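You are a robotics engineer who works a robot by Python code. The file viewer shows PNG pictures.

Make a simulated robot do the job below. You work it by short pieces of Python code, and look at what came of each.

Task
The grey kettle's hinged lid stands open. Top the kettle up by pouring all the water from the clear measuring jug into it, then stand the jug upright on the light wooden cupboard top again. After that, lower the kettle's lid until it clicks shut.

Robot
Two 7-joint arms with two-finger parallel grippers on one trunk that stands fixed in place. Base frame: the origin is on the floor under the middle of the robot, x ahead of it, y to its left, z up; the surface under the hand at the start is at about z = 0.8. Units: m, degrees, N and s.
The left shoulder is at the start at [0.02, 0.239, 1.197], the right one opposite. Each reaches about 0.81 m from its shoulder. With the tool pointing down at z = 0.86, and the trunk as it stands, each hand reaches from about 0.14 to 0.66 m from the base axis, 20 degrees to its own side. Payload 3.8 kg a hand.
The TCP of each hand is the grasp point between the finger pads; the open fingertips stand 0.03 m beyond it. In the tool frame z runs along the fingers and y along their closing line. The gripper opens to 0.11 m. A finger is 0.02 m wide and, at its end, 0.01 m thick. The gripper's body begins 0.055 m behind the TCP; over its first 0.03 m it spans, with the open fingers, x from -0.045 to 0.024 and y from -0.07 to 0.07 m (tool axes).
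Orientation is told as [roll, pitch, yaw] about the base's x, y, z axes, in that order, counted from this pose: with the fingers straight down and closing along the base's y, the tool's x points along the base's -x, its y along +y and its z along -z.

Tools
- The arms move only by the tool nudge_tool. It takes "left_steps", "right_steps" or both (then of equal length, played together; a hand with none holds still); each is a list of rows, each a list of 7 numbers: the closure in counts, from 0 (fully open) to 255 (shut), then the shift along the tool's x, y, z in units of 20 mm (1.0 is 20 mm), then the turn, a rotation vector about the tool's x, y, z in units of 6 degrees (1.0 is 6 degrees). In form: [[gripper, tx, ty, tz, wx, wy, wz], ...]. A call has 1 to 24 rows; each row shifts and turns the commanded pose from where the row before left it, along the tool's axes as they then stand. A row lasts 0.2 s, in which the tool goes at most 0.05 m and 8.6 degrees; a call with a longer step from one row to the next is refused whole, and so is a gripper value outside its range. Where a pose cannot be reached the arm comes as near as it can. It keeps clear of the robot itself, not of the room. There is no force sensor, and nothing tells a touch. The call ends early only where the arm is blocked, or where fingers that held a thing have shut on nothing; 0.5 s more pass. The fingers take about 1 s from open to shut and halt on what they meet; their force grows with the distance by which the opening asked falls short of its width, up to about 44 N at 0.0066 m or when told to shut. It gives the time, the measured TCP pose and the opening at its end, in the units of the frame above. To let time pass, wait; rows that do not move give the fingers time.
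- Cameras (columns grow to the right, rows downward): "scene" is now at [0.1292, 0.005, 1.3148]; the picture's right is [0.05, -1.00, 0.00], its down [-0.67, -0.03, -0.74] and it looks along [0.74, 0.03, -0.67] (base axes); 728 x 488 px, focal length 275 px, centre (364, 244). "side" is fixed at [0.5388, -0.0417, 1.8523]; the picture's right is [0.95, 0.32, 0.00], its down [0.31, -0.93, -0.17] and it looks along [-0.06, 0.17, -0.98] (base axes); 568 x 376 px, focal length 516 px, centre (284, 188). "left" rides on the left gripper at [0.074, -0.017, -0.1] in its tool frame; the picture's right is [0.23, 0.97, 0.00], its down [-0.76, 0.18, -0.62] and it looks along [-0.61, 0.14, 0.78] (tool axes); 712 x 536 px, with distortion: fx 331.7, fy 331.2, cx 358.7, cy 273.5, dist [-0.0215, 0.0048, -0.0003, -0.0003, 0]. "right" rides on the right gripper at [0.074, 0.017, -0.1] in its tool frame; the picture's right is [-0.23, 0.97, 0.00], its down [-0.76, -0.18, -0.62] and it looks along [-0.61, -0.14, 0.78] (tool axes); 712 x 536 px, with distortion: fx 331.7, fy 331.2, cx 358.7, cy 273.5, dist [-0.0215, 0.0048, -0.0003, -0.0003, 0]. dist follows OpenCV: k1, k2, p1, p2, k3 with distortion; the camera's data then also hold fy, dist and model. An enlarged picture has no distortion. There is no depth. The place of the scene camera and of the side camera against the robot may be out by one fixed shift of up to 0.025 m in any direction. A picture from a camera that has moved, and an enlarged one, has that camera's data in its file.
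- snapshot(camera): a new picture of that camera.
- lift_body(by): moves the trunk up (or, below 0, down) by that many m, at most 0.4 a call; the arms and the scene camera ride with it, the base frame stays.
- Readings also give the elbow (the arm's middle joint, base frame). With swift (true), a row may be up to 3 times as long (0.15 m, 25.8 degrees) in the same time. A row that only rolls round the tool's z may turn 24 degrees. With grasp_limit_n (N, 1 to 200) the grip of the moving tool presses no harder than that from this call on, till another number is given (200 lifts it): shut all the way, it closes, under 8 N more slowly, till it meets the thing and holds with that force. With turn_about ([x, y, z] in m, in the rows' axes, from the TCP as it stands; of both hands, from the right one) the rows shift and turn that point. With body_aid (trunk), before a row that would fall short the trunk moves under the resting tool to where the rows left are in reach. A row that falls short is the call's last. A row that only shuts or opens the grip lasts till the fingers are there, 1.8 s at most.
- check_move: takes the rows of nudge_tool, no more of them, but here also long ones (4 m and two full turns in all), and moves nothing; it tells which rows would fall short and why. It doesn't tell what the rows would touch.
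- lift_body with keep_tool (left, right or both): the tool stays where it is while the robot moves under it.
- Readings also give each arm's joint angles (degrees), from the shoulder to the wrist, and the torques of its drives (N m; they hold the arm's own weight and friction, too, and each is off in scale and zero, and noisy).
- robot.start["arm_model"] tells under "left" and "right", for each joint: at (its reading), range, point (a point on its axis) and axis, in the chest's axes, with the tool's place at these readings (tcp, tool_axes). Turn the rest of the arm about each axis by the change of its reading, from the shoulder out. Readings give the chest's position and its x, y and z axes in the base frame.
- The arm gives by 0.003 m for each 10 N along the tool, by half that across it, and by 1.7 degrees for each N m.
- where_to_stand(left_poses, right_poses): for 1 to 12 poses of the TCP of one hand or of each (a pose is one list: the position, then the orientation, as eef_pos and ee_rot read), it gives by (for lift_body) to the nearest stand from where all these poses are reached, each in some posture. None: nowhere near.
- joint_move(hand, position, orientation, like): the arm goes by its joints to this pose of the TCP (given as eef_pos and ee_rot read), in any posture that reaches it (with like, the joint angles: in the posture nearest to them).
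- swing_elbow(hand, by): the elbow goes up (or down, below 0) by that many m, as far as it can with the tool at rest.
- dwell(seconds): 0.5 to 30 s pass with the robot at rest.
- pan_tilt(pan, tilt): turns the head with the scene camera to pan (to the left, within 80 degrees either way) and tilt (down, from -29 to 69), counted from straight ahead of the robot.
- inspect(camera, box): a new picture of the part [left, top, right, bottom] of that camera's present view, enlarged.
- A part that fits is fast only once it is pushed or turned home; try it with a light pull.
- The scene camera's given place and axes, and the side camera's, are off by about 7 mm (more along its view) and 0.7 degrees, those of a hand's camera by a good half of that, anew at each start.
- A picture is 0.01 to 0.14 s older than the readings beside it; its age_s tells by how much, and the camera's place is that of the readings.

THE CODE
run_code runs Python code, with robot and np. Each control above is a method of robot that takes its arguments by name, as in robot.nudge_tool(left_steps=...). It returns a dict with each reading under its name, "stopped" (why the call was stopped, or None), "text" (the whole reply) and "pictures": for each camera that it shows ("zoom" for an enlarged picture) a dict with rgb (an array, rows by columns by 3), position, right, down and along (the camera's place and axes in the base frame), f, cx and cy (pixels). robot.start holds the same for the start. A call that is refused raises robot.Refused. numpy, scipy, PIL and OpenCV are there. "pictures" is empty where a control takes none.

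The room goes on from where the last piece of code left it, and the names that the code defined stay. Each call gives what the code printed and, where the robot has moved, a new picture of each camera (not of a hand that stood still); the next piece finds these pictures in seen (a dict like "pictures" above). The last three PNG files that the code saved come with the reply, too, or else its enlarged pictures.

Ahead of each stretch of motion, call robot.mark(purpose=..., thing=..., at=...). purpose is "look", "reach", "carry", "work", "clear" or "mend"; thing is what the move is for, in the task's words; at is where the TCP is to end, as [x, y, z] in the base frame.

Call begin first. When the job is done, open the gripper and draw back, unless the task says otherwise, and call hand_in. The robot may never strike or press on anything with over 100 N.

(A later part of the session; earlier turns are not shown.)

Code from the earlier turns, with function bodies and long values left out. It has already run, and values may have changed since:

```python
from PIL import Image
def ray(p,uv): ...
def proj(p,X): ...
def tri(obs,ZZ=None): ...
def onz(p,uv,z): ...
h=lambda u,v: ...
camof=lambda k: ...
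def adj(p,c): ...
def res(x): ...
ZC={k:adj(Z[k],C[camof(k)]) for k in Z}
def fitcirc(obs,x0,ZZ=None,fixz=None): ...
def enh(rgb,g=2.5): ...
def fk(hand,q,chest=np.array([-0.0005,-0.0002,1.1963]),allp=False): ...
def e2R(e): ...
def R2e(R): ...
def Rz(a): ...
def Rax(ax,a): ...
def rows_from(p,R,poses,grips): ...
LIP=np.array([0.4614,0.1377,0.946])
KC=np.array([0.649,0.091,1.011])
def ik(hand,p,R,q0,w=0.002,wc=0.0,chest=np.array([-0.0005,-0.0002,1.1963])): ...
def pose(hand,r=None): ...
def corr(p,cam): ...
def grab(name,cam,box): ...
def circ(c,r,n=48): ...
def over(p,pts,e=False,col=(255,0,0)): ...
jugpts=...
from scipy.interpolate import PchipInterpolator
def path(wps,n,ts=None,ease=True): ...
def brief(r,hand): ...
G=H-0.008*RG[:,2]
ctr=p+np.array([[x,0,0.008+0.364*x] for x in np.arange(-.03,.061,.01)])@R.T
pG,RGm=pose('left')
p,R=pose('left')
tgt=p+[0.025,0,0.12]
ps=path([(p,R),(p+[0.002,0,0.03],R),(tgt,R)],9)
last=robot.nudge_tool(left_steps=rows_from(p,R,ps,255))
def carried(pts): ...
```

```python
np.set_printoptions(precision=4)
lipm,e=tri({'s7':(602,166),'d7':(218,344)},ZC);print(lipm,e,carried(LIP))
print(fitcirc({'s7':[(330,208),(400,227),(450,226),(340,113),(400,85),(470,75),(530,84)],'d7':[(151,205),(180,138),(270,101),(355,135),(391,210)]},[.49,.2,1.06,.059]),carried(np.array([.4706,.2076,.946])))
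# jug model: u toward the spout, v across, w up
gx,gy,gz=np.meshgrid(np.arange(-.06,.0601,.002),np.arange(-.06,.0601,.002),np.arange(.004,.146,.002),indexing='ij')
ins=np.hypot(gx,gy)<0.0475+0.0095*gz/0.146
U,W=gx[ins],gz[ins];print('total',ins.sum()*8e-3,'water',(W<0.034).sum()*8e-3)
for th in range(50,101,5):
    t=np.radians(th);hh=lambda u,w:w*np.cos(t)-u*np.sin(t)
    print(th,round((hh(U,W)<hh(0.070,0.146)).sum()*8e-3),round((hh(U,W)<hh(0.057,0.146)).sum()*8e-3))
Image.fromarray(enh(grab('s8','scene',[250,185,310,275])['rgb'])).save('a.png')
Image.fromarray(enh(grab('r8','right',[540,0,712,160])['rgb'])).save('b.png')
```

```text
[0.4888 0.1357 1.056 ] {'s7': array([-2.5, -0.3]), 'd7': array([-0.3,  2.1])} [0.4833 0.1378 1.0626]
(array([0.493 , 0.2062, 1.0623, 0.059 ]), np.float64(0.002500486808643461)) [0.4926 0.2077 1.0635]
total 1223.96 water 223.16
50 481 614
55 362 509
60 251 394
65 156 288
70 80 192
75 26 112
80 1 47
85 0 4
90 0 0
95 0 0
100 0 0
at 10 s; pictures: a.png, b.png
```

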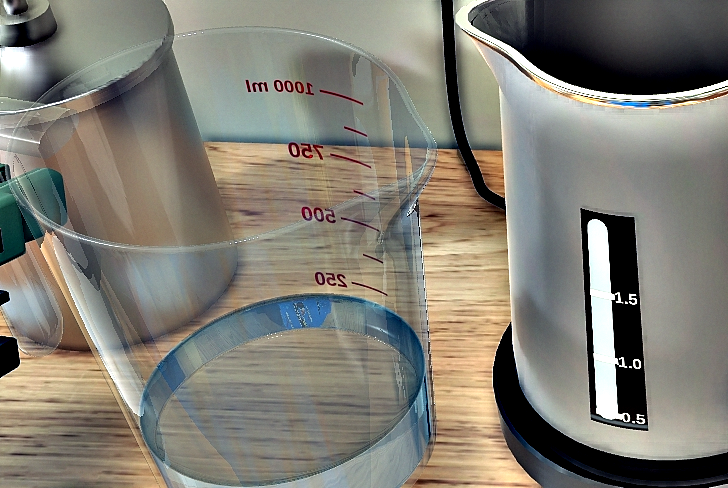

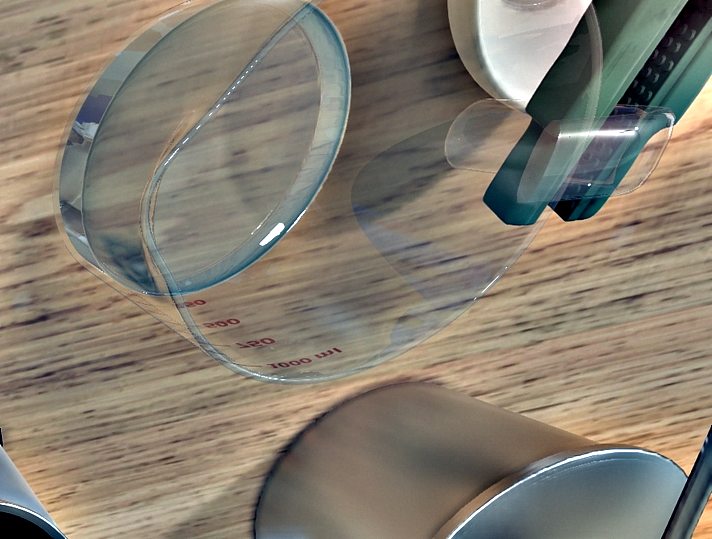

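```python
from scipy.spatial import cKDTree
p,R=pose('left')
lip0=np.array([0.4855,0.1362,1.0595]);RJ0=Rz(-6.5)@Rax([1,0,0],2)
tJ=RJ0.T@(p-lip0);RtJ=RJ0.T@R
def jp(th,lip,ps=-5.):
    RJ=Rz(ps)@Rax([1,0,0],th);return np.array(lip)+RJ@tJ,RJ@RtJ
def jugframe(p,R):
    RJ=R@RtJ.T;return p-RJ@tJ,RJ
A,Hh=np.meshgrid(np.radians(np.arange(-180,180,4)),np.arange(0,.1461,.00365))
rr=0.049+0.010*Hh/.146+0.0115*np.clip((Hh-.11)/.036,0,1)*np.clip(1-np.abs(A)/0.6,0,1)
JM=np.c_[(rr*np.sin(A)).ravel(),(0.0705-rr*np.cos(A)).ravel(),(Hh-.146).ravel()]
JRIM=JM[-90:];JBASE=JM[:90:2]
A,Hh=np.meshgrid(np.radians(np.arange(-180,180,3)),np.arange(.82,1.0121,.004))
rr=0.08-0.019*(Hh-.82)/.192+0.02*np.clip((Hh-.97)/.042,0,1)*np.clip(1-np.abs(A)/0.55,0,1)
KM=np.c_[(0.649+rr*np.sin(A)).ravel(),(0.091+rr*np.cos(A)).ravel(),Hh.ravel()]
LM=np.array([[0.648+x,0.038+(z-1.01)*0.12,z] for x in np.arange(-.06,.061,.004) for z in np.arange(1.01,1.121,.004) if np.hypot(x,z-1.072)<.062])
tk,tl=cKDTree(KM),cKDTree(LM)
def clear(p,R):
    o,RJ=jugframe(p,R);X=o+JM@RJ.T
    return o,round(np.degrees(np.arctan2(RJ[2,1],RJ[2,2])),1),round(tk.query(X)[0].min(),3),round(tl.query(X)[0].min(),3)
TH=[52,62,75,90,105,118]
LP=PchipInterpolator(TH,[[0.651,0.112,1.066],[0.651,0.114,1.05],[0.651,0.116,1.036],[0.651,0.119,1.029],[0.651,0.122,1.028],[0.651,0.127,1.029]])
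carry=path([(p,R),jp(18,[0.535,0.126,1.10]),jp(38,[0.618,0.114,1.094]),jp(52,LP(52))],18)
for q in carry: print(*clear(*q),q[0])
for th in range(55,119,7): print(*clear(*jp(th,LP(th))))
print(robot.check_move(left_steps=rows_from(p,R,carry+[jp(t,LP(t)) for t in (65,80,95,108,118)],255))['text'])
```

```text
[0.4874 0.1356 1.0628] 2.8 0.076 0.125 [0.5011 0.3004 1.0226]
[0.4907 0.1346 1.0679] 4.0 0.075 0.122 [0.5039 0.3003 1.0313]
[0.4955 0.1333 1.0743] 5.7 0.072 0.118 [0.5081 0.3    1.0426]
[0.5018 0.1317 1.0812] 7.8 0.069 0.112 [0.5137 0.2996 1.0557]
[0.5096 0.13   1.088 ] 10.3 0.065 0.107 [0.5208 0.2988 1.0698]
[0.5188 0.1283 1.094 ] 13.1 0.061 0.101 [0.5293 0.2978 1.084 ]
[0.529  0.1267 1.0984] 16.2 0.058 0.095 [0.5391 0.2966 1.0976]
[0.5403 0.1254 1.101 ] 19.5 0.053 0.089 [0.5503 0.295  1.1099]
[0.5542 0.1234 1.1029] 22.8 0.046 0.082 [0.5642 0.2922 1.1218]
[0.5701 0.1209 1.1039] 26.2 0.039 0.075 [0.58   0.2883 1.1328]
[0.5864 0.1182 1.1032] 29.8 0.033 0.07 [0.5961 0.2836 1.1424]
[0.6018 0.1159 1.1005] 33.4 0.029 0.067 [0.6112 0.2784 1.15  ]
[0.6151 0.1143 1.0955] 37.1 0.026 0.066 [0.6242 0.2733 1.1554]
[0.626  0.1133 1.0889] 40.8 0.025 0.065 [0.6347 0.2681 1.159 ]
[0.635  0.1124 1.0817] 44.5 0.024 0.065 [0.6434 0.2624 1.1617]
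[0.6423 0.112  1.075 ] 47.8 0.024 0.066 [0.6502 0.2571 1.1635]
[0.6477 0.1119 1.0695] 50.4 0.023 0.066 [0.6552 0.253  1.1644]
[0.651 0.112 1.066] 52.0 0.023 0.067 [0.6583 0.2503 1.1649]
[0.651  0.1126 1.0607] 55.0 0.023 0.068
[0.651 0.114 1.05 ] 62.0 0.023 0.071
[0.651  0.1151 1.0414] 69.0 0.023 0.073
[0.651  0.1162 1.0353] 76.0 0.025 0.074
[0.651  0.1176 1.0312] 83.0 0.028 0.072
[0.651 0.119 1.029] 90.0 0.032 0.065
[0.651  0.1203 1.0283] 97.0 0.034 0.055
[0.651  0.1217 1.028 ] 104.0 0.034 0.044
[0.651  0.124  1.0282] 111.0 0.035 0.033
[0.651 0.127 1.029] 118.0 0.034 0.022
every row is in reach
at 10 s; pictures: scene, side
```

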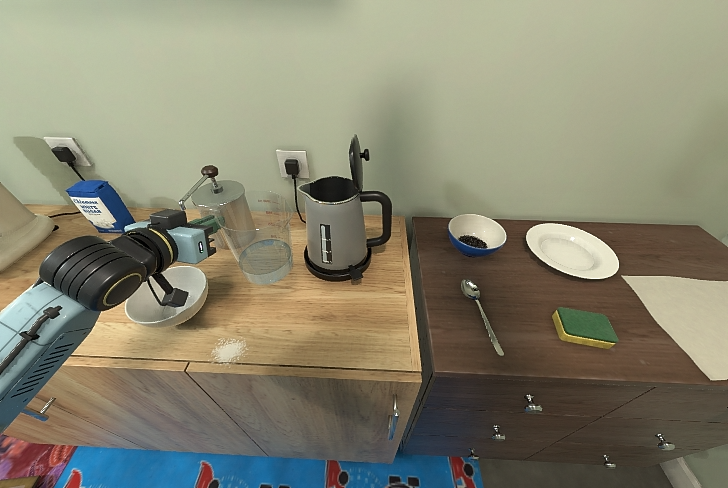

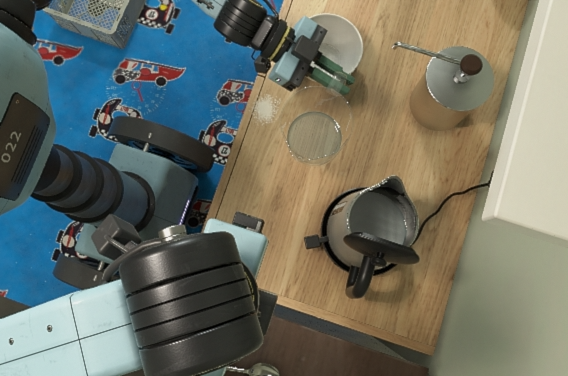

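```python
carry=path([(p,R),jp(18,[0.535,0.126,1.10]),jp(38,[0.618,0.114,1.094]),jp(52,LP(52))],20)
robot.mark(purpose='carry',thing='clear measuring jug',at=carry[-1][0].tolist())
last=robot.nudge_tool(left_steps=rows_from(p,R,carry,255));brief(last,'left');print(carry[-1][0],R2e(carry[-1][1]))
print(*clear(*pose('left')))
def jview(tag):
    o,RJ=jugframe(*pose('left'));pts=np.vstack([o+np.vstack([JRIM[::2],JBASE,[0,0,0]])@RJ.T,circ(KC,0.06)])
    Image.fromarray(over(grab('s'+tag,'scene',[200,60,420,230]),pts)).save('a.png')
    Image.fromarray(over(grab('d'+tag,'side',[300,90,480,280]),pts)).save('b.png')
    Image.fromarray(over(grab('r'+tag,'right',[430,80,712,300]),pts)).save('c.png')
jview('9')
```

```text
t 14.1 stopped None
eef_pos [0.6601, 0.2506, 1.1628]
ee_rot [72.7, -36.8, -69.6]
width 0.0093
joint angles [58.7, 30.8, -40.9, 96.2, 3.9, -69.8, -2.9]
joint torques [18.49, 2.12, 5.08, 2.49, -1.75, 1.09, 0.04]
elbow [0.2775, 0.3871, 1.0666]
chest [0.0014, -0.0003, 1.1961]
[0.6583 0.2503 1.1649] [ 73.027  -36.5344 -69.9529]
[0.6529 0.1117 1.0648] 51.6 0.022 0.067
at 14 s; pictures: scene, left, side, a.png, b.png, c.png
```

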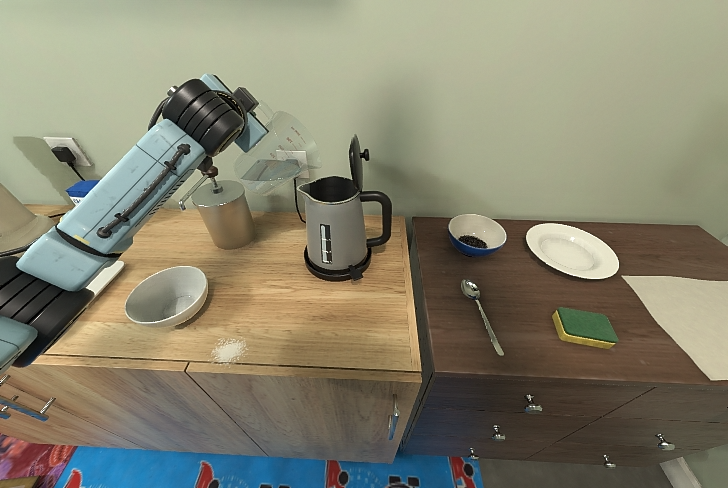

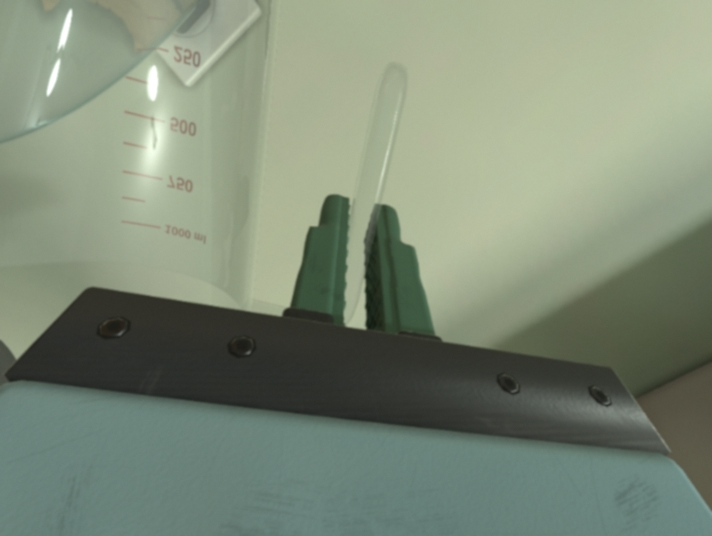

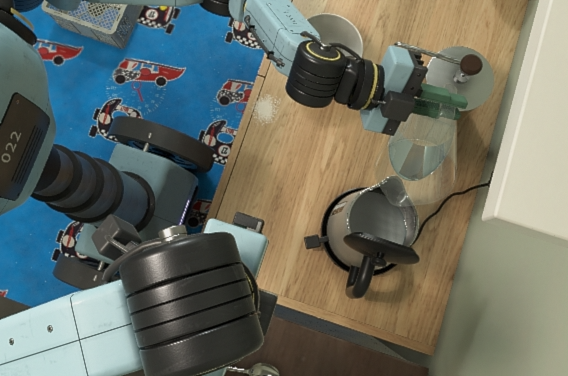

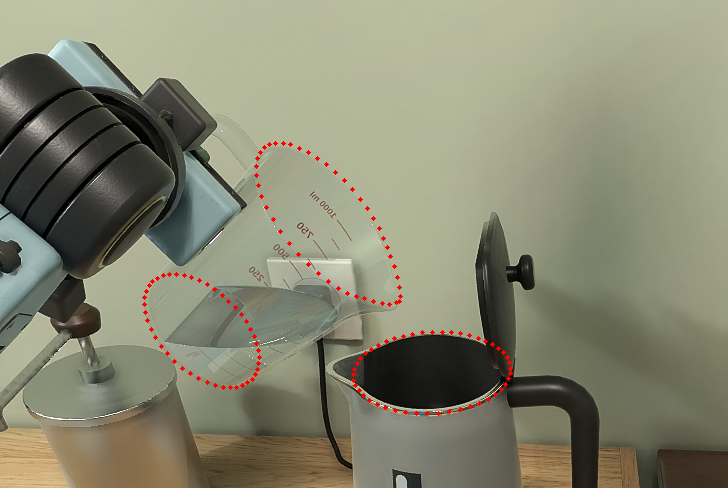

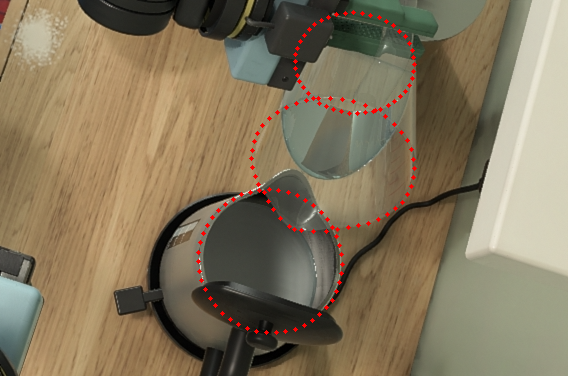

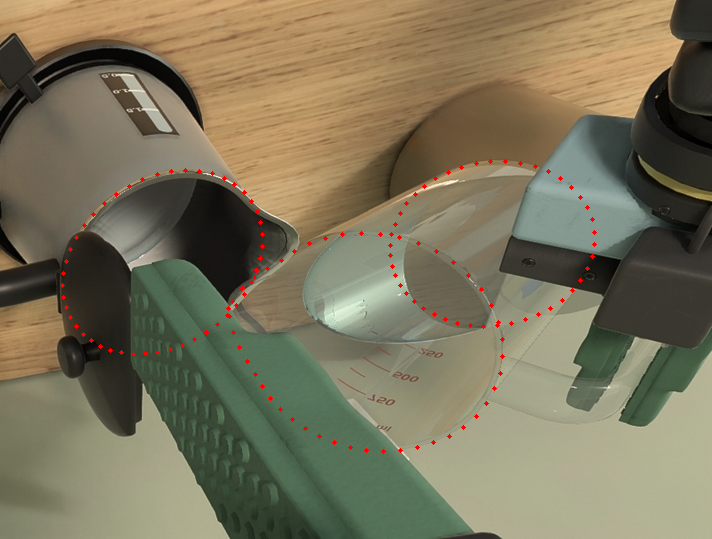

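```python
p,R=pose('left')
off=np.array([-0.001,0.002,-0.003])
t1=np.linspace(52,78,25)[1:]
t2=78+np.cumsum(np.r_[np.linspace(1.1,2.0,20),1.8,1.5,1.1,0.6])
ps1=[jp(t,LP(t)+off*min(1,(t-52)/8)) for t in t1];ps2=[jp(t,LP(t)+off) for t in t2];print(t2[-1])
rows1=rows_from(p,R,ps1,255);rows2=rows_from(*ps1[-1],ps2,255)
robot.mark(purpose='work',thing='pour the water from the clear measuring jug into the grey kettle',at=ps2[-1][0].tolist())
r1=robot.nudge_tool(left_steps=rows1);last=r1
if r1['stopped'] is None and np.linalg.norm(pose('left')[0]-ps1[-1][0])<0.01:
    last=robot.nudge_tool(left_steps=rows2)
brief(r1,'left');print(*clear(*pose('left',r1)));brief(last,'left');print(*clear(*pose('left')))
print(r1['pictures'].keys())
jview('10')
```

```text
114.0
t 19.2 stopped None
eef_pos [0.6514, 0.1996, 1.182]
ee_rot [84.1, -12.1, -74.5]
width 0.0092
joint angles [64.3, 27.6, -52.8, 96.8, -8.2, -75.4, -15.8]
joint torques [17.89, 0.91, 5.28, 1.85, -1.72, 0.7, -0.05]
elbow [0.2943, 0.3667, 1.0844]
chest [0.0013, -0.0004, 1.1961]
[0.6493 0.1194 1.0319] 78.4 0.024 0.077
t 24.5 stopped None
eef_pos [0.6423, 0.1065, 1.1948]
ee_rot [97.0, 21.7, -73.6]
width 0.0092
joint angles [72.4, 19.1, -70.3, 91.6, -21.0, -80.2, -34.6]
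joint torques [17.8, -0.61, 5.43, 1.63, -1.9, 0.32, -0.07]
elbow [0.3213, 0.3185, 1.1115]
chest [0.0012, -0.0005, 1.196]
[0.6496 0.1297 1.0264] 114.5 0.03 0.031
dict_keys([])
at 25 s; pictures: scene, left, side, a.png, b.png, c.png
```

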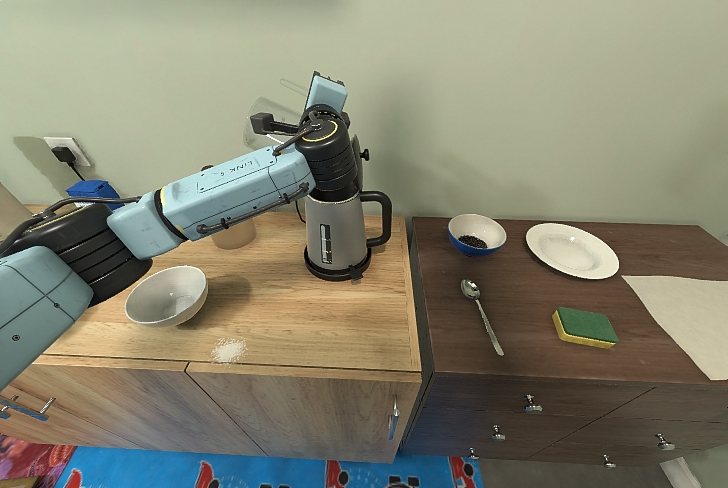

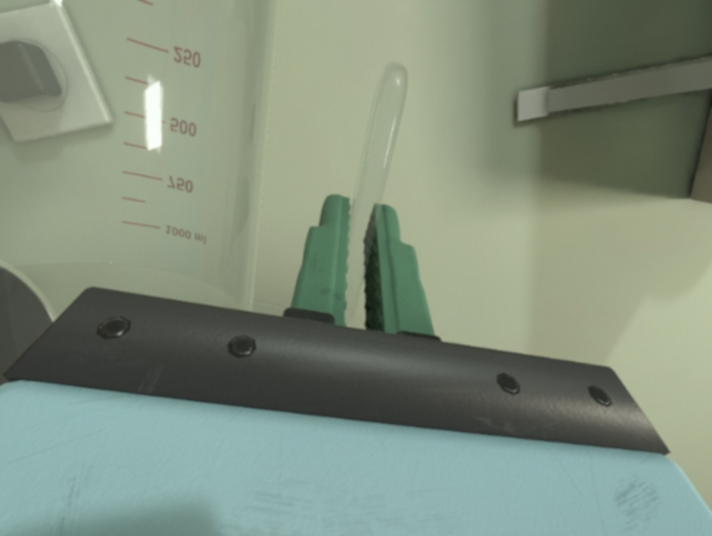

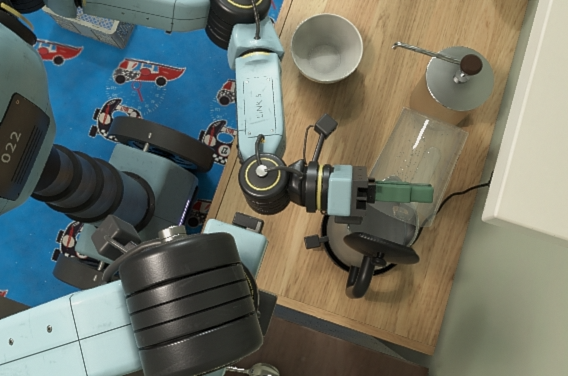

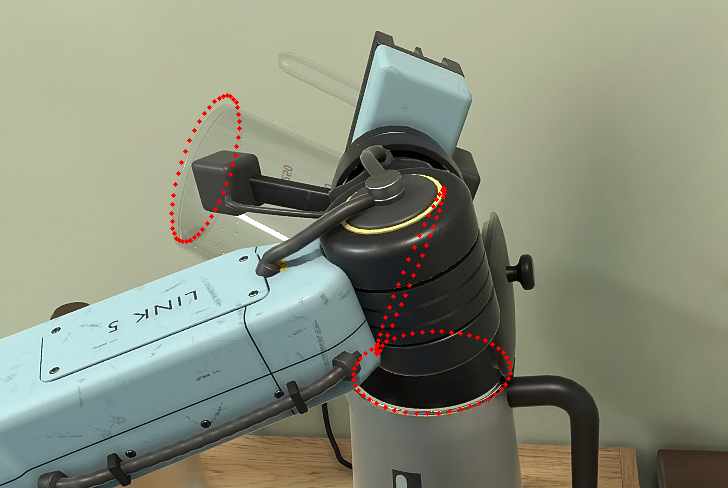

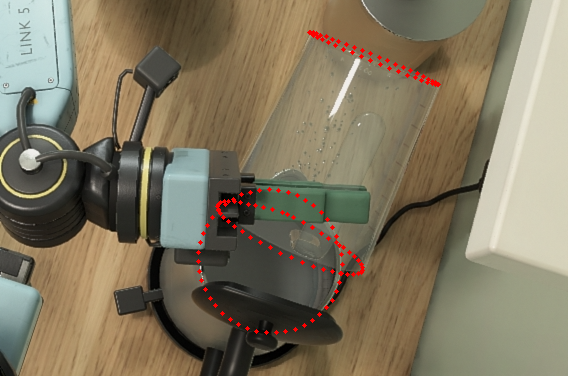

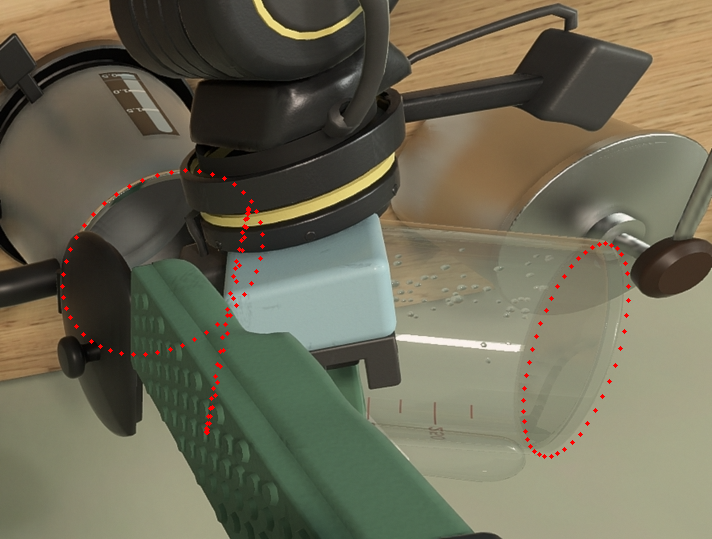

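```python
last=robot.dwell(seconds=1.5)
Image.fromarray(grab('d11','side',[350,150,450,250])['rgb']).save('a.png')
Image.fromarray(grab('d12','side',[360,100,470,190])['rgb']).save('b.png')
```

```text
at 26 s; pictures: scene, side, a.png, b.png
```

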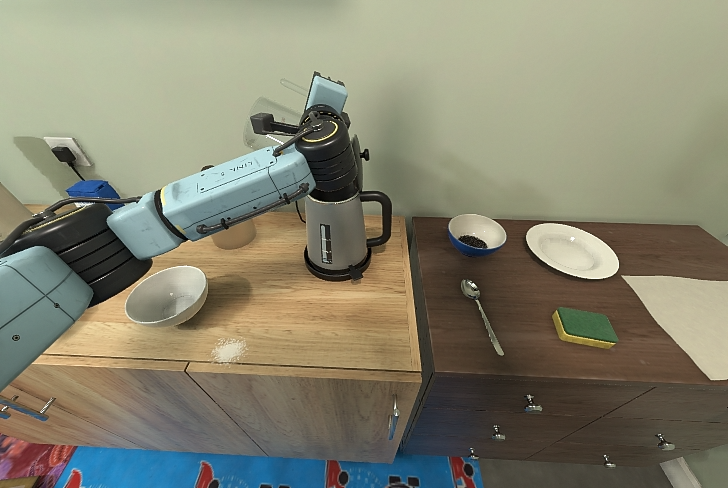

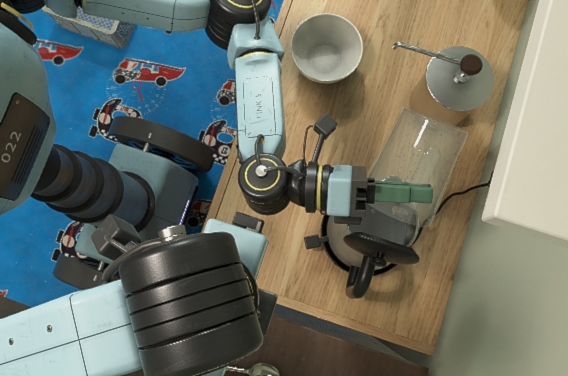

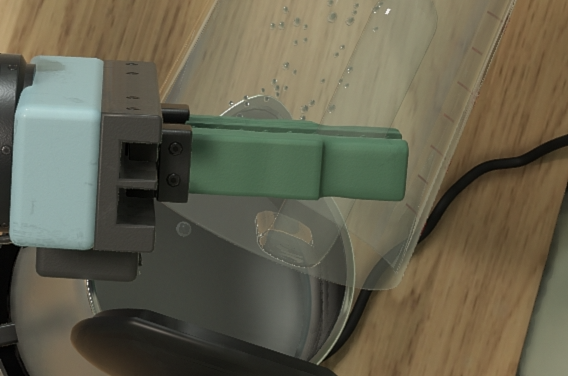

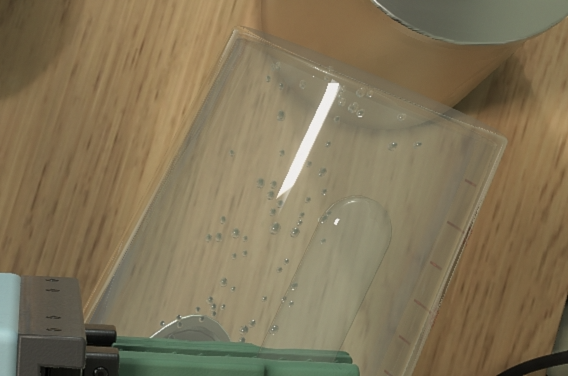

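```python
p,R=pose('left')
wps=[(p,R),jp(90,LP(90)+[0,0,0.004]),jp(62,LP(62)+[-0.003,0,0.006]),jp(38,[0.612,0.116,1.097]),jp(16,[0.53,0.128,1.085]),(pG+[0.008,0,0.075],RGm),(pG+[0,0,0.018],RGm)]
ps=path(wps,24,ts=[0,24,52,77,103,125,138])
rows=rows_from(p,R,ps,255)
for q,w in zip(ps,rows): print(*clear(*q),q[0],round(np.linalg.norm(w[1:4])*20),round(np.linalg.norm(w[4:])*6,1))
assert min(min(clear(*q)[2:]) for q in ps)>0.018
c=robot.check_move(left_steps=rows);print(c['text']);assert c['text'].startswith('every')
robot.mark(purpose='carry',thing='clear measuring jug',at=pG.tolist())
last=robot.nudge_tool(left_steps=rows);brief(last,'left');print(ps[-1][0])
Image.fromarray(over(grab('s13','scene',[170,220,330,340]),carried(jugpts))).save('a.png')
Image.fromarray(grab('d13','side',[255,80,465,305])['rgb']).save('b.png')
Image.fromarray(over(grab('l13','left',[0,0,520,340]),carried(jugpts))).save('c.png')
```

```text
[0.65   0.1288 1.0258] 112.4 0.03 0.034 [0.6433 0.1118 1.195 ] 5 2.0
[0.6504 0.1276 1.0255] 109.4 0.031 0.038 [0.6445 0.1195 1.1954] 8 3.0
[0.6508 0.1259 1.0257] 105.4 0.031 0.044 [0.646  0.1294 1.1958] 10 3.9
[0.6511 0.1238 1.0268] 100.7 0.032 0.051 [0.6477 0.1412 1.196 ] 12 4.7
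[0.6513 0.1213 1.0293] 95.3 0.033 0.059 [0.6493 0.1546 1.1961] 14 5.4
[0.6509 0.1187 1.0337] 89.2 0.036 0.066 [0.6506 0.1694 1.1961] 15 6.1
[0.6504 0.1167 1.0384] 82.6 0.035 0.07 [0.6517 0.1856 1.1939] 16 6.6
[0.6498 0.1155 1.043 ] 75.6 0.032 0.072 [0.6527 0.2029 1.1889] 18 7.0
[0.649  0.1147 1.0488] 68.2 0.029 0.072 [0.6534 0.22   1.1825] 18 7.3
[0.6476 0.1138 1.0578] 60.7 0.028 0.07 [0.6535 0.2356 1.1765] 17 7.5
[0.6405 0.1136 1.0705] 53.1 0.028 0.068 [0.6477 0.2501 1.1719] 16 7.7
[0.6275 0.1145 1.0845] 45.4 0.03 0.067 [0.6357 0.2632 1.1668] 18 7.6
[0.6122 0.116  1.0969] 38.1 0.031 0.067 [0.6212 0.2739 1.1596] 19 7.3
[0.5919 0.119  1.102 ] 31.1 0.033 0.07 [0.6014 0.2833 1.145 ] 26 7.0
[0.5657 0.1234 1.0985] 24.5 0.039 0.079 [0.5753 0.2916 1.1223] 36 6.6
[0.5401 0.1271 1.0899] 18.5 0.05 0.091 [0.55   0.2969 1.096 ] 37 6.0
[0.519  0.1288 1.0786] 13.0 0.058 0.101 [0.5295 0.2984 1.0684] 34 5.5
[0.498  0.1316 1.0626] 7.2 0.069 0.116 [0.5099 0.2991 1.0353] 38 5.8
[0.4813 0.1346 1.0424] 2.9 0.079 0.13 [0.4945 0.2996 1.0026] 36 4.3
[0.472  0.1361 1.0199] 1.2 0.082 0.141 [0.4857 0.2997 0.9752] 29 1.7
[0.4678 0.1361 0.9986] 1.2 0.083 0.149 [0.4815 0.2997 0.9539] 22 0.0
[0.4651 0.1361 0.9817] 1.2 0.084 0.157 [0.4788 0.2997 0.937 ] 17 0.0
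[0.4638 0.1361 0.9691] 1.2 0.084 0.163 [0.4776 0.2997 0.9244] 13 0.0
[0.4636 0.1361 0.9609] 1.2 0.083 0.167 [0.4773 0.2997 0.9162] 8 0.0
every row is in reach
t 31.3 stopped None
eef_pos [0.4766, 0.2975, 0.9158]
ee_rot [-1.6, -69.7, -6.0]
width 0.0092
joint angles [-5.1, 37.7, -9.7, 119.9, 8.8, -37.9, 29.9]
joint torques [7.28, 8.71, 3.43, 3.93, -0.22, 1.2, 0.08]
elbow [0.0231, 0.4319, 0.9394]
chest [0.0012, -0.0005, 1.1961]
[0.4773 0.2997 0.9162]
at 31 s; pictures: scene, left, side, a.png, b.png, c.png
```

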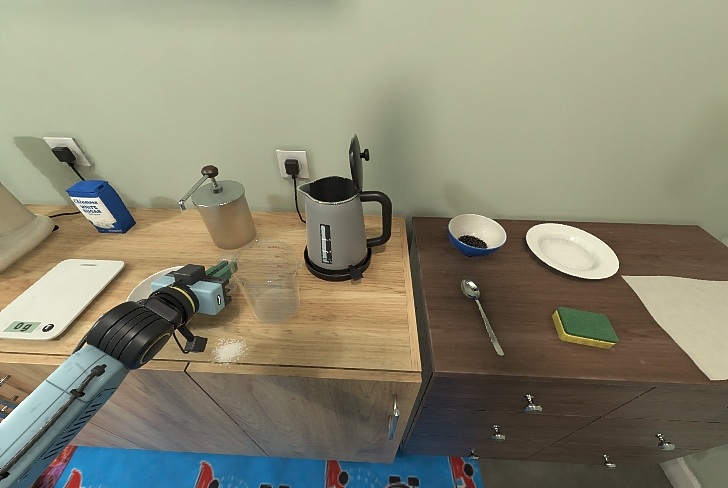

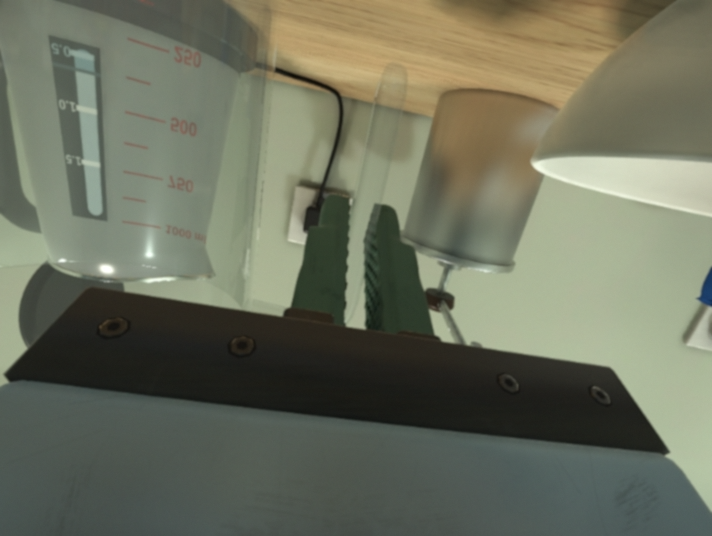

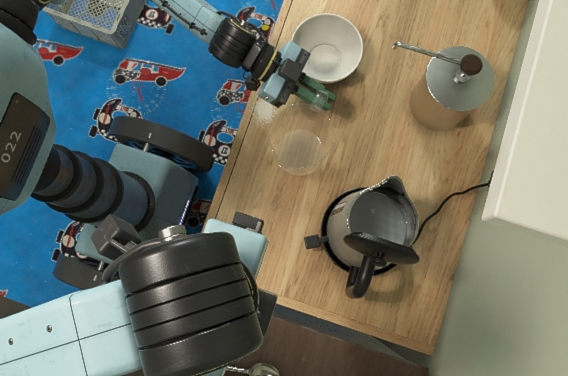

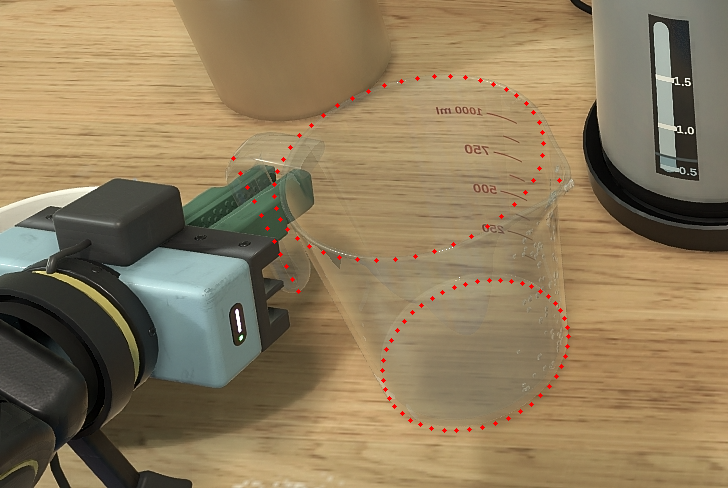

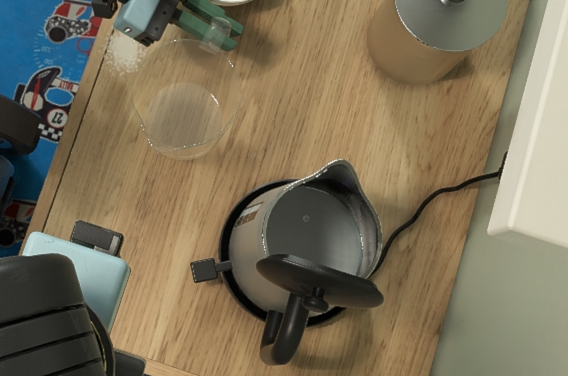

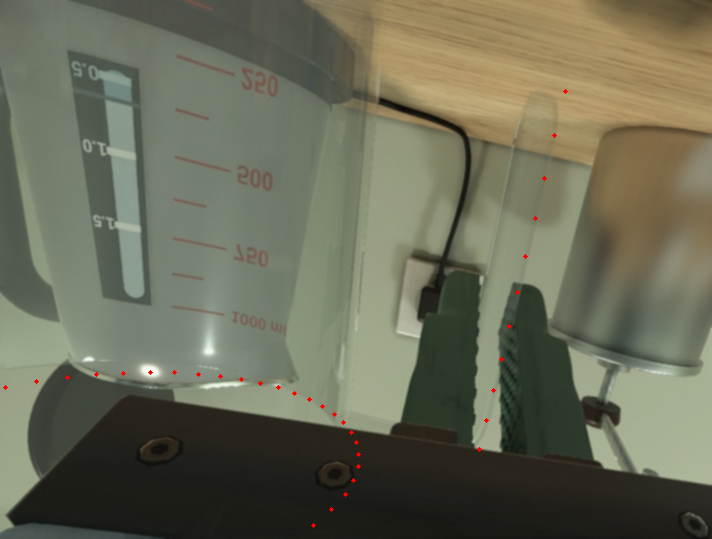

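```python
p,R=pose('left')
tg=np.array([p[0],p[1],pG[2]-0.0005])
ps=path([(p,R),(tg,R)],5)
robot.mark(purpose='carry',thing='clear measuring jug',at=tg.tolist())
last=robot.nudge_tool(left_steps=rows_from(p,R,ps,255));brief(last,'left')
p,R=pose('left')
if p[2]<pG[2]+0.003:
    out=p-0.10*R[:,2]+[0,0.01,0]
    ps=[(p,R)]+path([(p,R),(p-0.05*R[:,2],R),(out,R)],8)
    robot.mark(purpose='clear',thing='clear measuring jug',at=out.tolist())
    last=robot.nudge_tool(left_steps=rows_from(p,R,ps,178));brief(last,'left')
Image.fromarray(over(grab('s14','scene',[170,220,330,340]),jugpts)).save('a.png')
```

```text
t 32.6 stopped None
eef_pos [0.4765, 0.2973, 0.8986]
ee_rot [-3.3, -69.9, -4.2]
width 0.0092
joint angles [-6.0, 36.4, -10.0, 117.4, 7.9, -34.7, 29.7]
joint torques [5.15, 7.35, 3.03, 3.33, -0.62, 0.7, -0.11]
elbow [0.0215, 0.4244, 0.9316]
chest [0.001, -0.0004, 1.1962]
t 35.2 stopped None
eef_pos [0.3823, 0.3213, 0.9323]
ee_rot [-2.0, -69.6, -5.6]
width 0.0332
joint angles [-29.1, 41.6, 5.3, 135.2, 8.8, -34.2, 32.8]
joint torques [2.57, 7.88, 3.1, 3.63, -0.53, 0.85, 0.02]
elbow [-0.0682, 0.4557, 0.9723]
chest [0.001, -0.0005, 1.1961]
at 35 s; pictures: scene, left, side, a.png
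```

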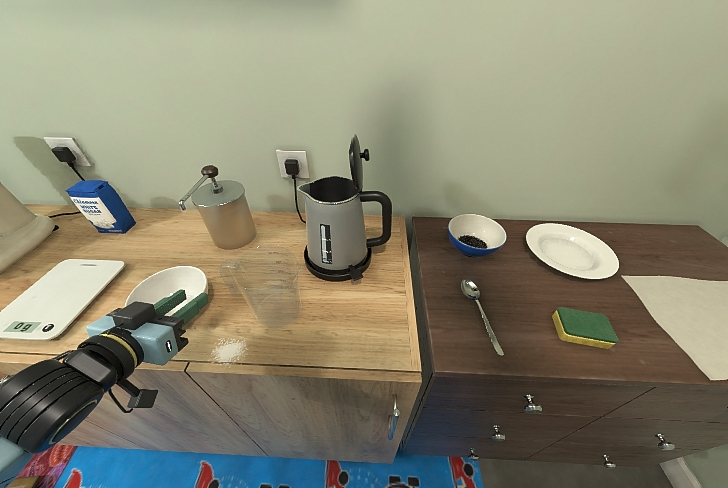

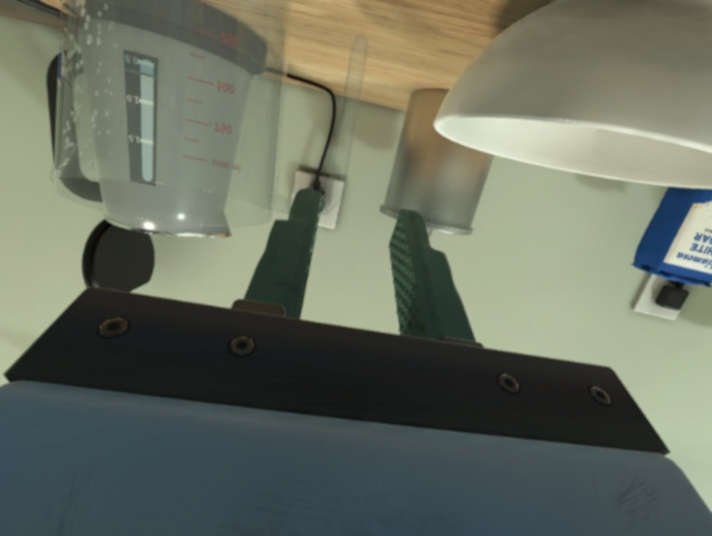

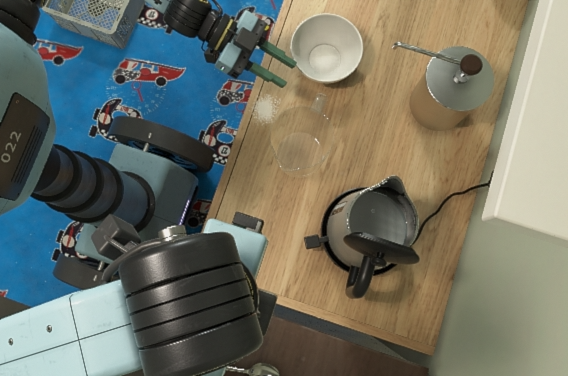

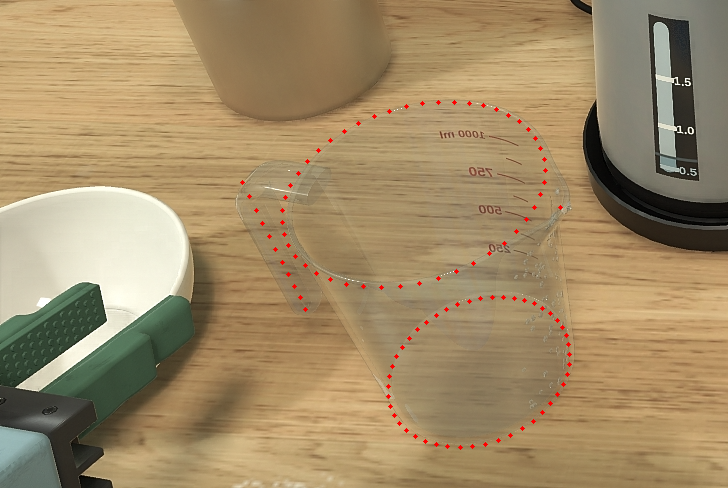

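```python
def gam(rgb,g=0.55): return (255*(rgb/255.)**g).astype(np.uint8)
Image.fromarray(gam(grab('s15','scene',[325,128,395,208])['rgb'])).save('a.png')
Image.fromarray(gam(grab('d15','side',[335,222,425,282])['rgb'])).save('b.png')
Image.fromarray(np.vstack([gam(grab('r15','right',[425,165,515,262])['rgb']),gam(grab('l15','left',[70,195,200,300])['rgb'])])).save('c.png')
```

```text
at 35 s; pictures: a.png, b.png, c.png
```

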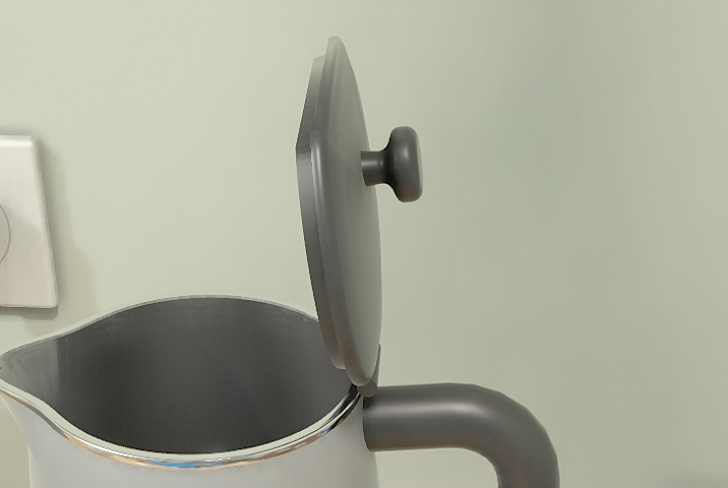

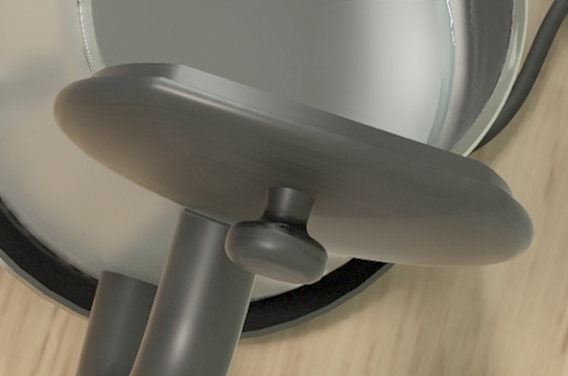

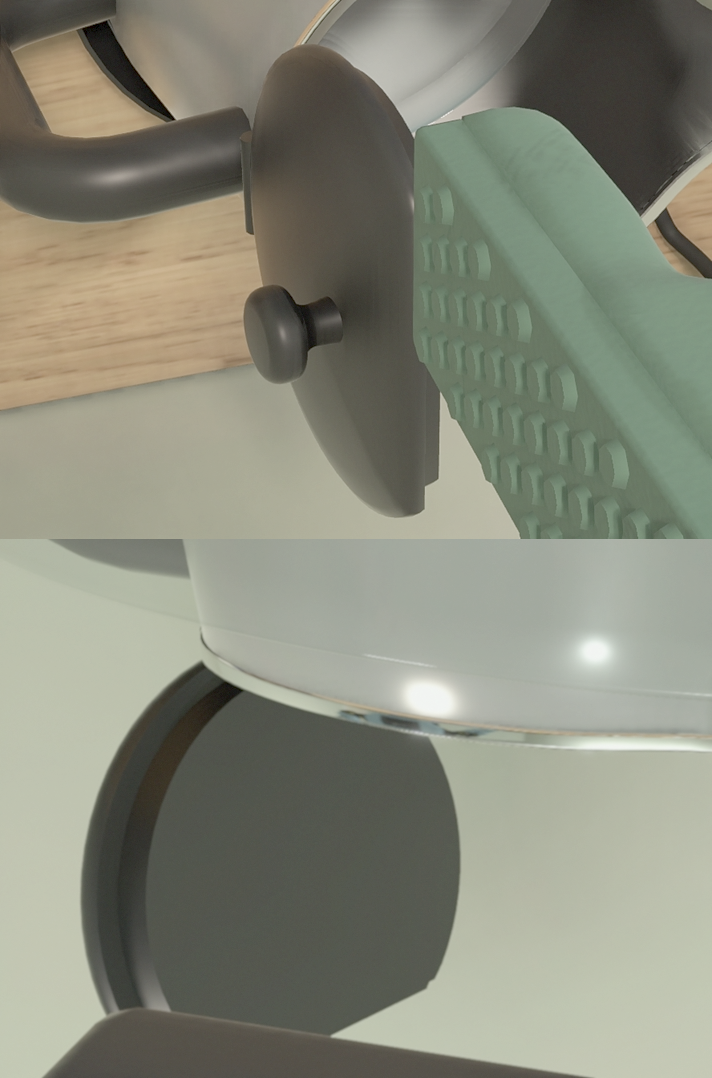

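```python
for nm,o in {'knob head':{'s15':(403,164),'d15':(276,251),'r15':(276,334)},
'stem base':{'s15':(365,169),'d15':(291,196),'r15':(331,319)},
'plug near':{'s15':(296,149),'d15':(181,65)},
'plug far':{'s15':(315,58),'d15':(472,158),'r15':(438,478),'l15':(434,978-539)},
'plate near':{'s15':(310,133),'d15':(168,78)},
'plate far':{'s15':(330,38),'r15':(424,510)},
'hinge near':{'s15':(368,389),'r15':(249,137)},
'hinge far':{'s15':(373,350),'r15':(254,228)}}.items(): print(nm,*tri(o,ZC))
print(onz(ZC['s15'],(403,126),1.09),onz(ZC['d15'],(226,240),1.09),onz(ZC['d15'],(327,265),1.09))
print(pose('right'),last['right_joint angles'])
```

```text
knob head [0.6495 0.0187 1.0902] {'s15': array([2.6, 0.2]), 'd15': array([ 0.9, -1.2]), 'r15': array([ 2.4, -1. ])}
stem base [0.6494 0.032  1.0883] {'s15': array([ 0.4, -0. ]), 'd15': array([0.1, 0.6]), 'r15': array([ 1.3, -0.7])}
plug near [0.6131 0.051  1.1105] {'s15': array([-0., -0.]), 'd15': array([-0.1, -0.2])}
plug far [0.6841 0.0509 1.1111] {'s15': array([-0.3,  0.4]), 'd15': array([4. , 2.9]), 'r15': array([ 1.1, -4. ]), 'l15': array([-0.8,  1.7])}
plate near [0.6105 0.0463 1.1168] {'s15': array([-0.1, -0. ]), 'd15': array([-0.2, -0. ])}
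plate far [0.6907 0.0462 1.1156] {'s15': array([-0.1, -0. ]), 'r15': array([ 0.1, -0. ])}
hinge near [0.6362 0.03   1.0127] {'s15': array([1.9, 0.5]), 'r15': array([ 2.8, -0.2])}
hinge far [0.6639 0.03   1.0124] {'s15': array([1.2, 0.3]), 'r15': array([ 1.8, -0.1])}
[0.6805 0.0208 1.09  ] [0.6374 0.0172 1.09  ] [0.6617 0.0191 1.09  ]
(array([ 0.478 , -0.0814,  1.3744]), array([[-1.    ,  0.    ,  0.    ],
       [ 0.    ,  1.    ,  0.0035],
       [ 0.    ,  0.0035, -1.    ]])) [135.6, 0.5, -113.2, 35.2, -45.6, 115.3, -144.7]
at 35 s; pictures: none, as the robot has not moved
```

```python
HG=np.array([0.6495,0.030,1.0125])
Rend=e2R([0,-35,25])
box=np.array([[x,y,0.028] for x in(-.008,.008) for y in(-.008,.008)])
def lidpose(ph,gap=0.):
    Rl=Rax([1,0,0],ph);n=Rl[:,2];K=HG+Rl@[0,0.075,0.028]
    R=Rax([1,0,0],ph*0.4)@Rend
    c=np.array([0.008,0.007*min(1,max(ph,0)/30),0.028])
    sup=((box-c)@R.T@n).min()-0.002
    return K-R@c+n*(gap-sup),R
p,R=pose('right')
for ph in(81,60,40,20,0): q=lidpose(ph);print(ph,q[0],q[1][:,2],q[1].T@-Rax([1,0,0],ph)[:,2])
st=lidpose(81,0.012);pr=(lidpose(81,0.06)[0]+[-0.03,0,0.04],st[1])
appr=path([(p,R),pr,st],14)
poses=appr+[lidpose(ph) for ph in(75,60,45,30,15,0)]+[lidpose(0,-0.008)]
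print(robot.check_move(right_steps=rows_from(p,R,poses,255))['text'])
q=np.array(last['right_joint angles'],float)
for pp,RR in poses:
    q,e=ik('right',pp,RR,q,wc=0.01);pts=fk('right',q,allp=True)[2];print(np.round(q),round(e,3),pp,pts[3],pts[5])
```

```text
81 [ 0.6438 -0.0121  1.1091] [ 0.5198  0.6436 -0.5617] [0.1196 0.6798 0.7235]
60 [0.6438 0.0204 1.1136] [ 0.5198  0.5546 -0.6497] [0.2605 0.5327 0.8052]
40 [0.6438 0.0504 1.1076] [ 0.5198  0.4588 -0.7206] [0.3832 0.3686 0.8469]
20 [0.6429 0.078  1.093 ] [ 0.5198  0.354  -0.7774] [0.4891 0.1884 0.8517]
0 [0.6409 0.101  1.07  ] [ 0.5198  0.2424 -0.8192] [ 0.5736 -0.      0.8192]
every row is in reach
[ 136.    5. -112.   43.  -46.  109. -143.] 0.0 [ 0.4825 -0.0814  1.3673] [ 0.2514 -0.2375  1.4221] [ 0.4741 -0.0901  1.5569]
[ 136.   10. -110.   52.  -47.  101. -141.] 0.0 [ 0.49   -0.0813  1.3552] [ 0.2499 -0.268   1.4218] [ 0.4684 -0.1033  1.5427]
[ 135.   16. -108.   62.  -50.   91. -139.] 0.0 [ 0.5003 -0.0812  1.3389] [ 0.2503 -0.3017  1.4145] [ 0.4627 -0.1201  1.5211]
[ 132.   22. -105.   71.  -54.   80. -138.] 0.0 [ 0.5127 -0.0809  1.3191] [ 0.2528 -0.3344  1.3995] [ 0.4588 -0.1383  1.4921]
[ 129.   28. -103.   79.  -59.   70. -137.] 0.0 [ 0.5269 -0.0804  1.2966] [ 0.2568 -0.3627  1.3785] [ 0.4583 -0.156   1.4568]
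[ 124.   32. -102.   84.  -64.   60. -138.] 0.0 [ 0.5423 -0.0795  1.2721] [ 0.262  -0.3843  1.354 ] [ 0.4619 -0.1712  1.4178]
[ 119.   35. -101.   88.  -69.   51. -139.] 0.0 [ 0.5584 -0.0783  1.2464] [ 0.2683 -0.3984  1.3285] [ 0.4696 -0.1828  1.3779]
[ 114.   36. -100.   89.  -73.   44. -141.] 0.0 [ 0.5747 -0.0767  1.2205] [ 0.2755 -0.4052  1.3041] [ 0.4805 -0.1904  1.3401]
[ 109.   36.  -99.   88.  -75.   39. -144.] 0.0 [ 0.5906 -0.0748  1.1953] [ 0.2835 -0.4058  1.2818] [ 0.4934 -0.1941  1.3067]
[ 104.   35.  -97.   85.  -76.   36. -147.] 0.0 [ 0.6055 -0.0727  1.1717] [ 0.2915 -0.4015  1.2626] [ 0.507  -0.1946  1.279 ]
[ 101.   34.  -96.   82.  -77.   35. -149.] 0.0 [ 0.6188 -0.0684  1.1505] [ 0.2998 -0.3928  1.2471] [ 0.5201 -0.1907  1.2572]
[  98.   30.  -96.   78.  -78.   34. -149.] 0.0 [ 0.6302 -0.0511  1.1326] [ 0.3106 -0.3751  1.2357] [ 0.5314 -0.1734  1.2393]
[  96.   27.  -95.   75.  -79.   34. -150.] 0.0 [ 0.6387 -0.0338  1.119 ] [ 0.3191 -0.3578  1.2265] [ 0.54   -0.1561  1.2257]
[  95.   25.  -94.   73.  -80.   33. -150.] 0.0 [ 0.6438 -0.0239  1.1109] [ 0.3237 -0.3473  1.2198] [ 0.5451 -0.1462  1.2177]
[  96.   21.  -95.   71.  -83.   35. -147.] 0.0 [ 0.6438 -0.0029  1.1115] [ 0.3294 -0.3278  1.2259] [ 0.5451 -0.1207  1.2233]
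[  98.   16.  -97.   67.  -86.   39. -145.] 0.0 [0.6438 0.0204 1.1136] [ 0.3349 -0.2978  1.2391] [ 0.5451 -0.085   1.2371]
[ 100.   10.  -99.   62.  -87.   44. -144.] 0.0 [0.6438 0.0432 1.11  ] [ 0.3383 -0.2648  1.2464] [ 0.5451 -0.0488  1.2438]
[ 100.    4. -100.   57.  -89.   48. -145.] 0.0 [0.6438 0.064  1.101 ] [ 0.339  -0.2302  1.2479] [ 0.5451 -0.0135  1.2437]
[ 100.   -3. -101.   50.  -90.   52. -146.] 0.0 [0.6424 0.0845 1.0881] [ 0.3364 -0.1932  1.2441] [0.5436 0.0224 1.2381]
[  98.  -10. -102.   42.  -92.   56. -149.] 0.0 [0.6409 0.101  1.07  ] [ 0.3302 -0.156   1.2338] [0.5421 0.0549 1.2257]
[  97.  -10. -102.   42.  -93.   55. -149.] 0.0 [0.6409 0.101  1.062 ] [ 0.3309 -0.1566  1.2285] [0.5422 0.0549 1.2177]
at 35 s; pictures: scene, side
```

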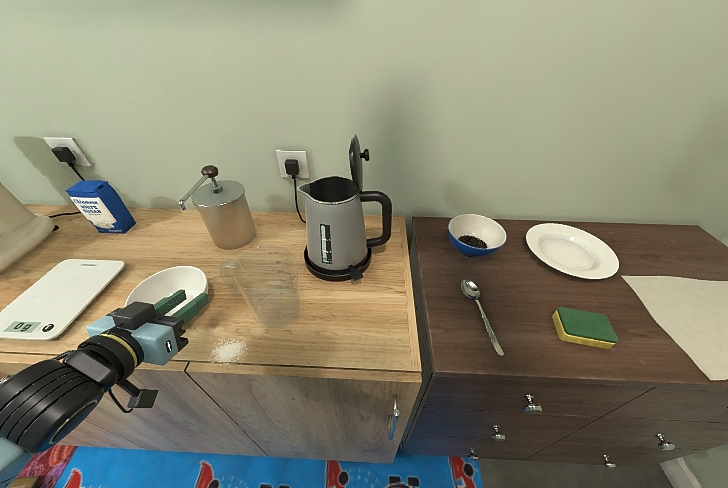

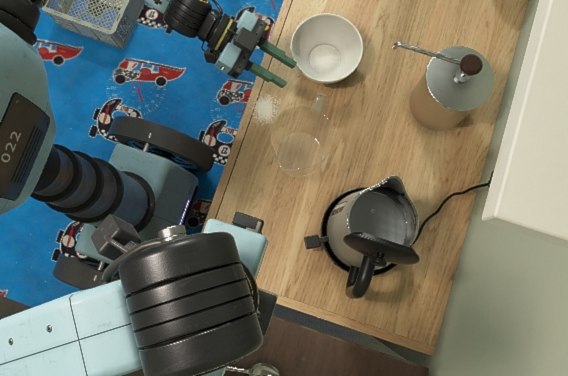

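```python
p,R=pose('right')
appr=path([(p,R),pr,st],15)
rows=rows_from(p,R,appr,np.minimum(255,40*np.arange(1,16)))
print(max(np.linalg.norm(w[1:4])*20 for w in rows),max(np.linalg.norm(w[4:])*6 for w in rows))
robot.mark(purpose='reach',thing="kettle's lid",at=st[0].tolist())
last=robot.nudge_tool(right_steps=rows);brief(last,'right');print(st[0],R2e(st[1]))
def lview(tag,ph):
    p,R=pose('right');pts=np.vstack([p+box@R.T,HG+Rax([1,0,0],ph)@[0,0.075,0.028]])
    Image.fromarray(gam(over(grab('s'+tag,'scene',[290,120,410,215]),pts),.7)).save('a.png')
    Image.fromarray(gam(over(grab('r'+tag,'right',[150,20,560,330]),pts),.7)).save('b.png')
    Image.fromarray(gam(grab('l'+tag,'left',[60,185,250,300])['rgb'],.7)[::-1,::-1]).save('c.png')
lview('16',81)
```

```text
28.57997245732364 7.779623131770836
t 38.6 stopped None
eef_pos [0.6451, -0.0261, 1.1117]
ee_rot [41.0, -42.2, -1.3]
width 0.0
joint angles [102.1, 23.5, -107.3, 72.7, -66.8, 26.2, -154.6]
joint torques [17.87, -1.18, 7.03, -1.79, 0.15, -0.65, -0.18]
elbow [0.3209, -0.3421, 1.2538]
chest [-0.0006, 0.0003, 1.1974]
[ 0.6438 -0.0239  1.1109] [ 40.8431 -42.0504  -1.1606]
at 39 s; pictures: scene, right, side, a.png, b.png, c.png
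```

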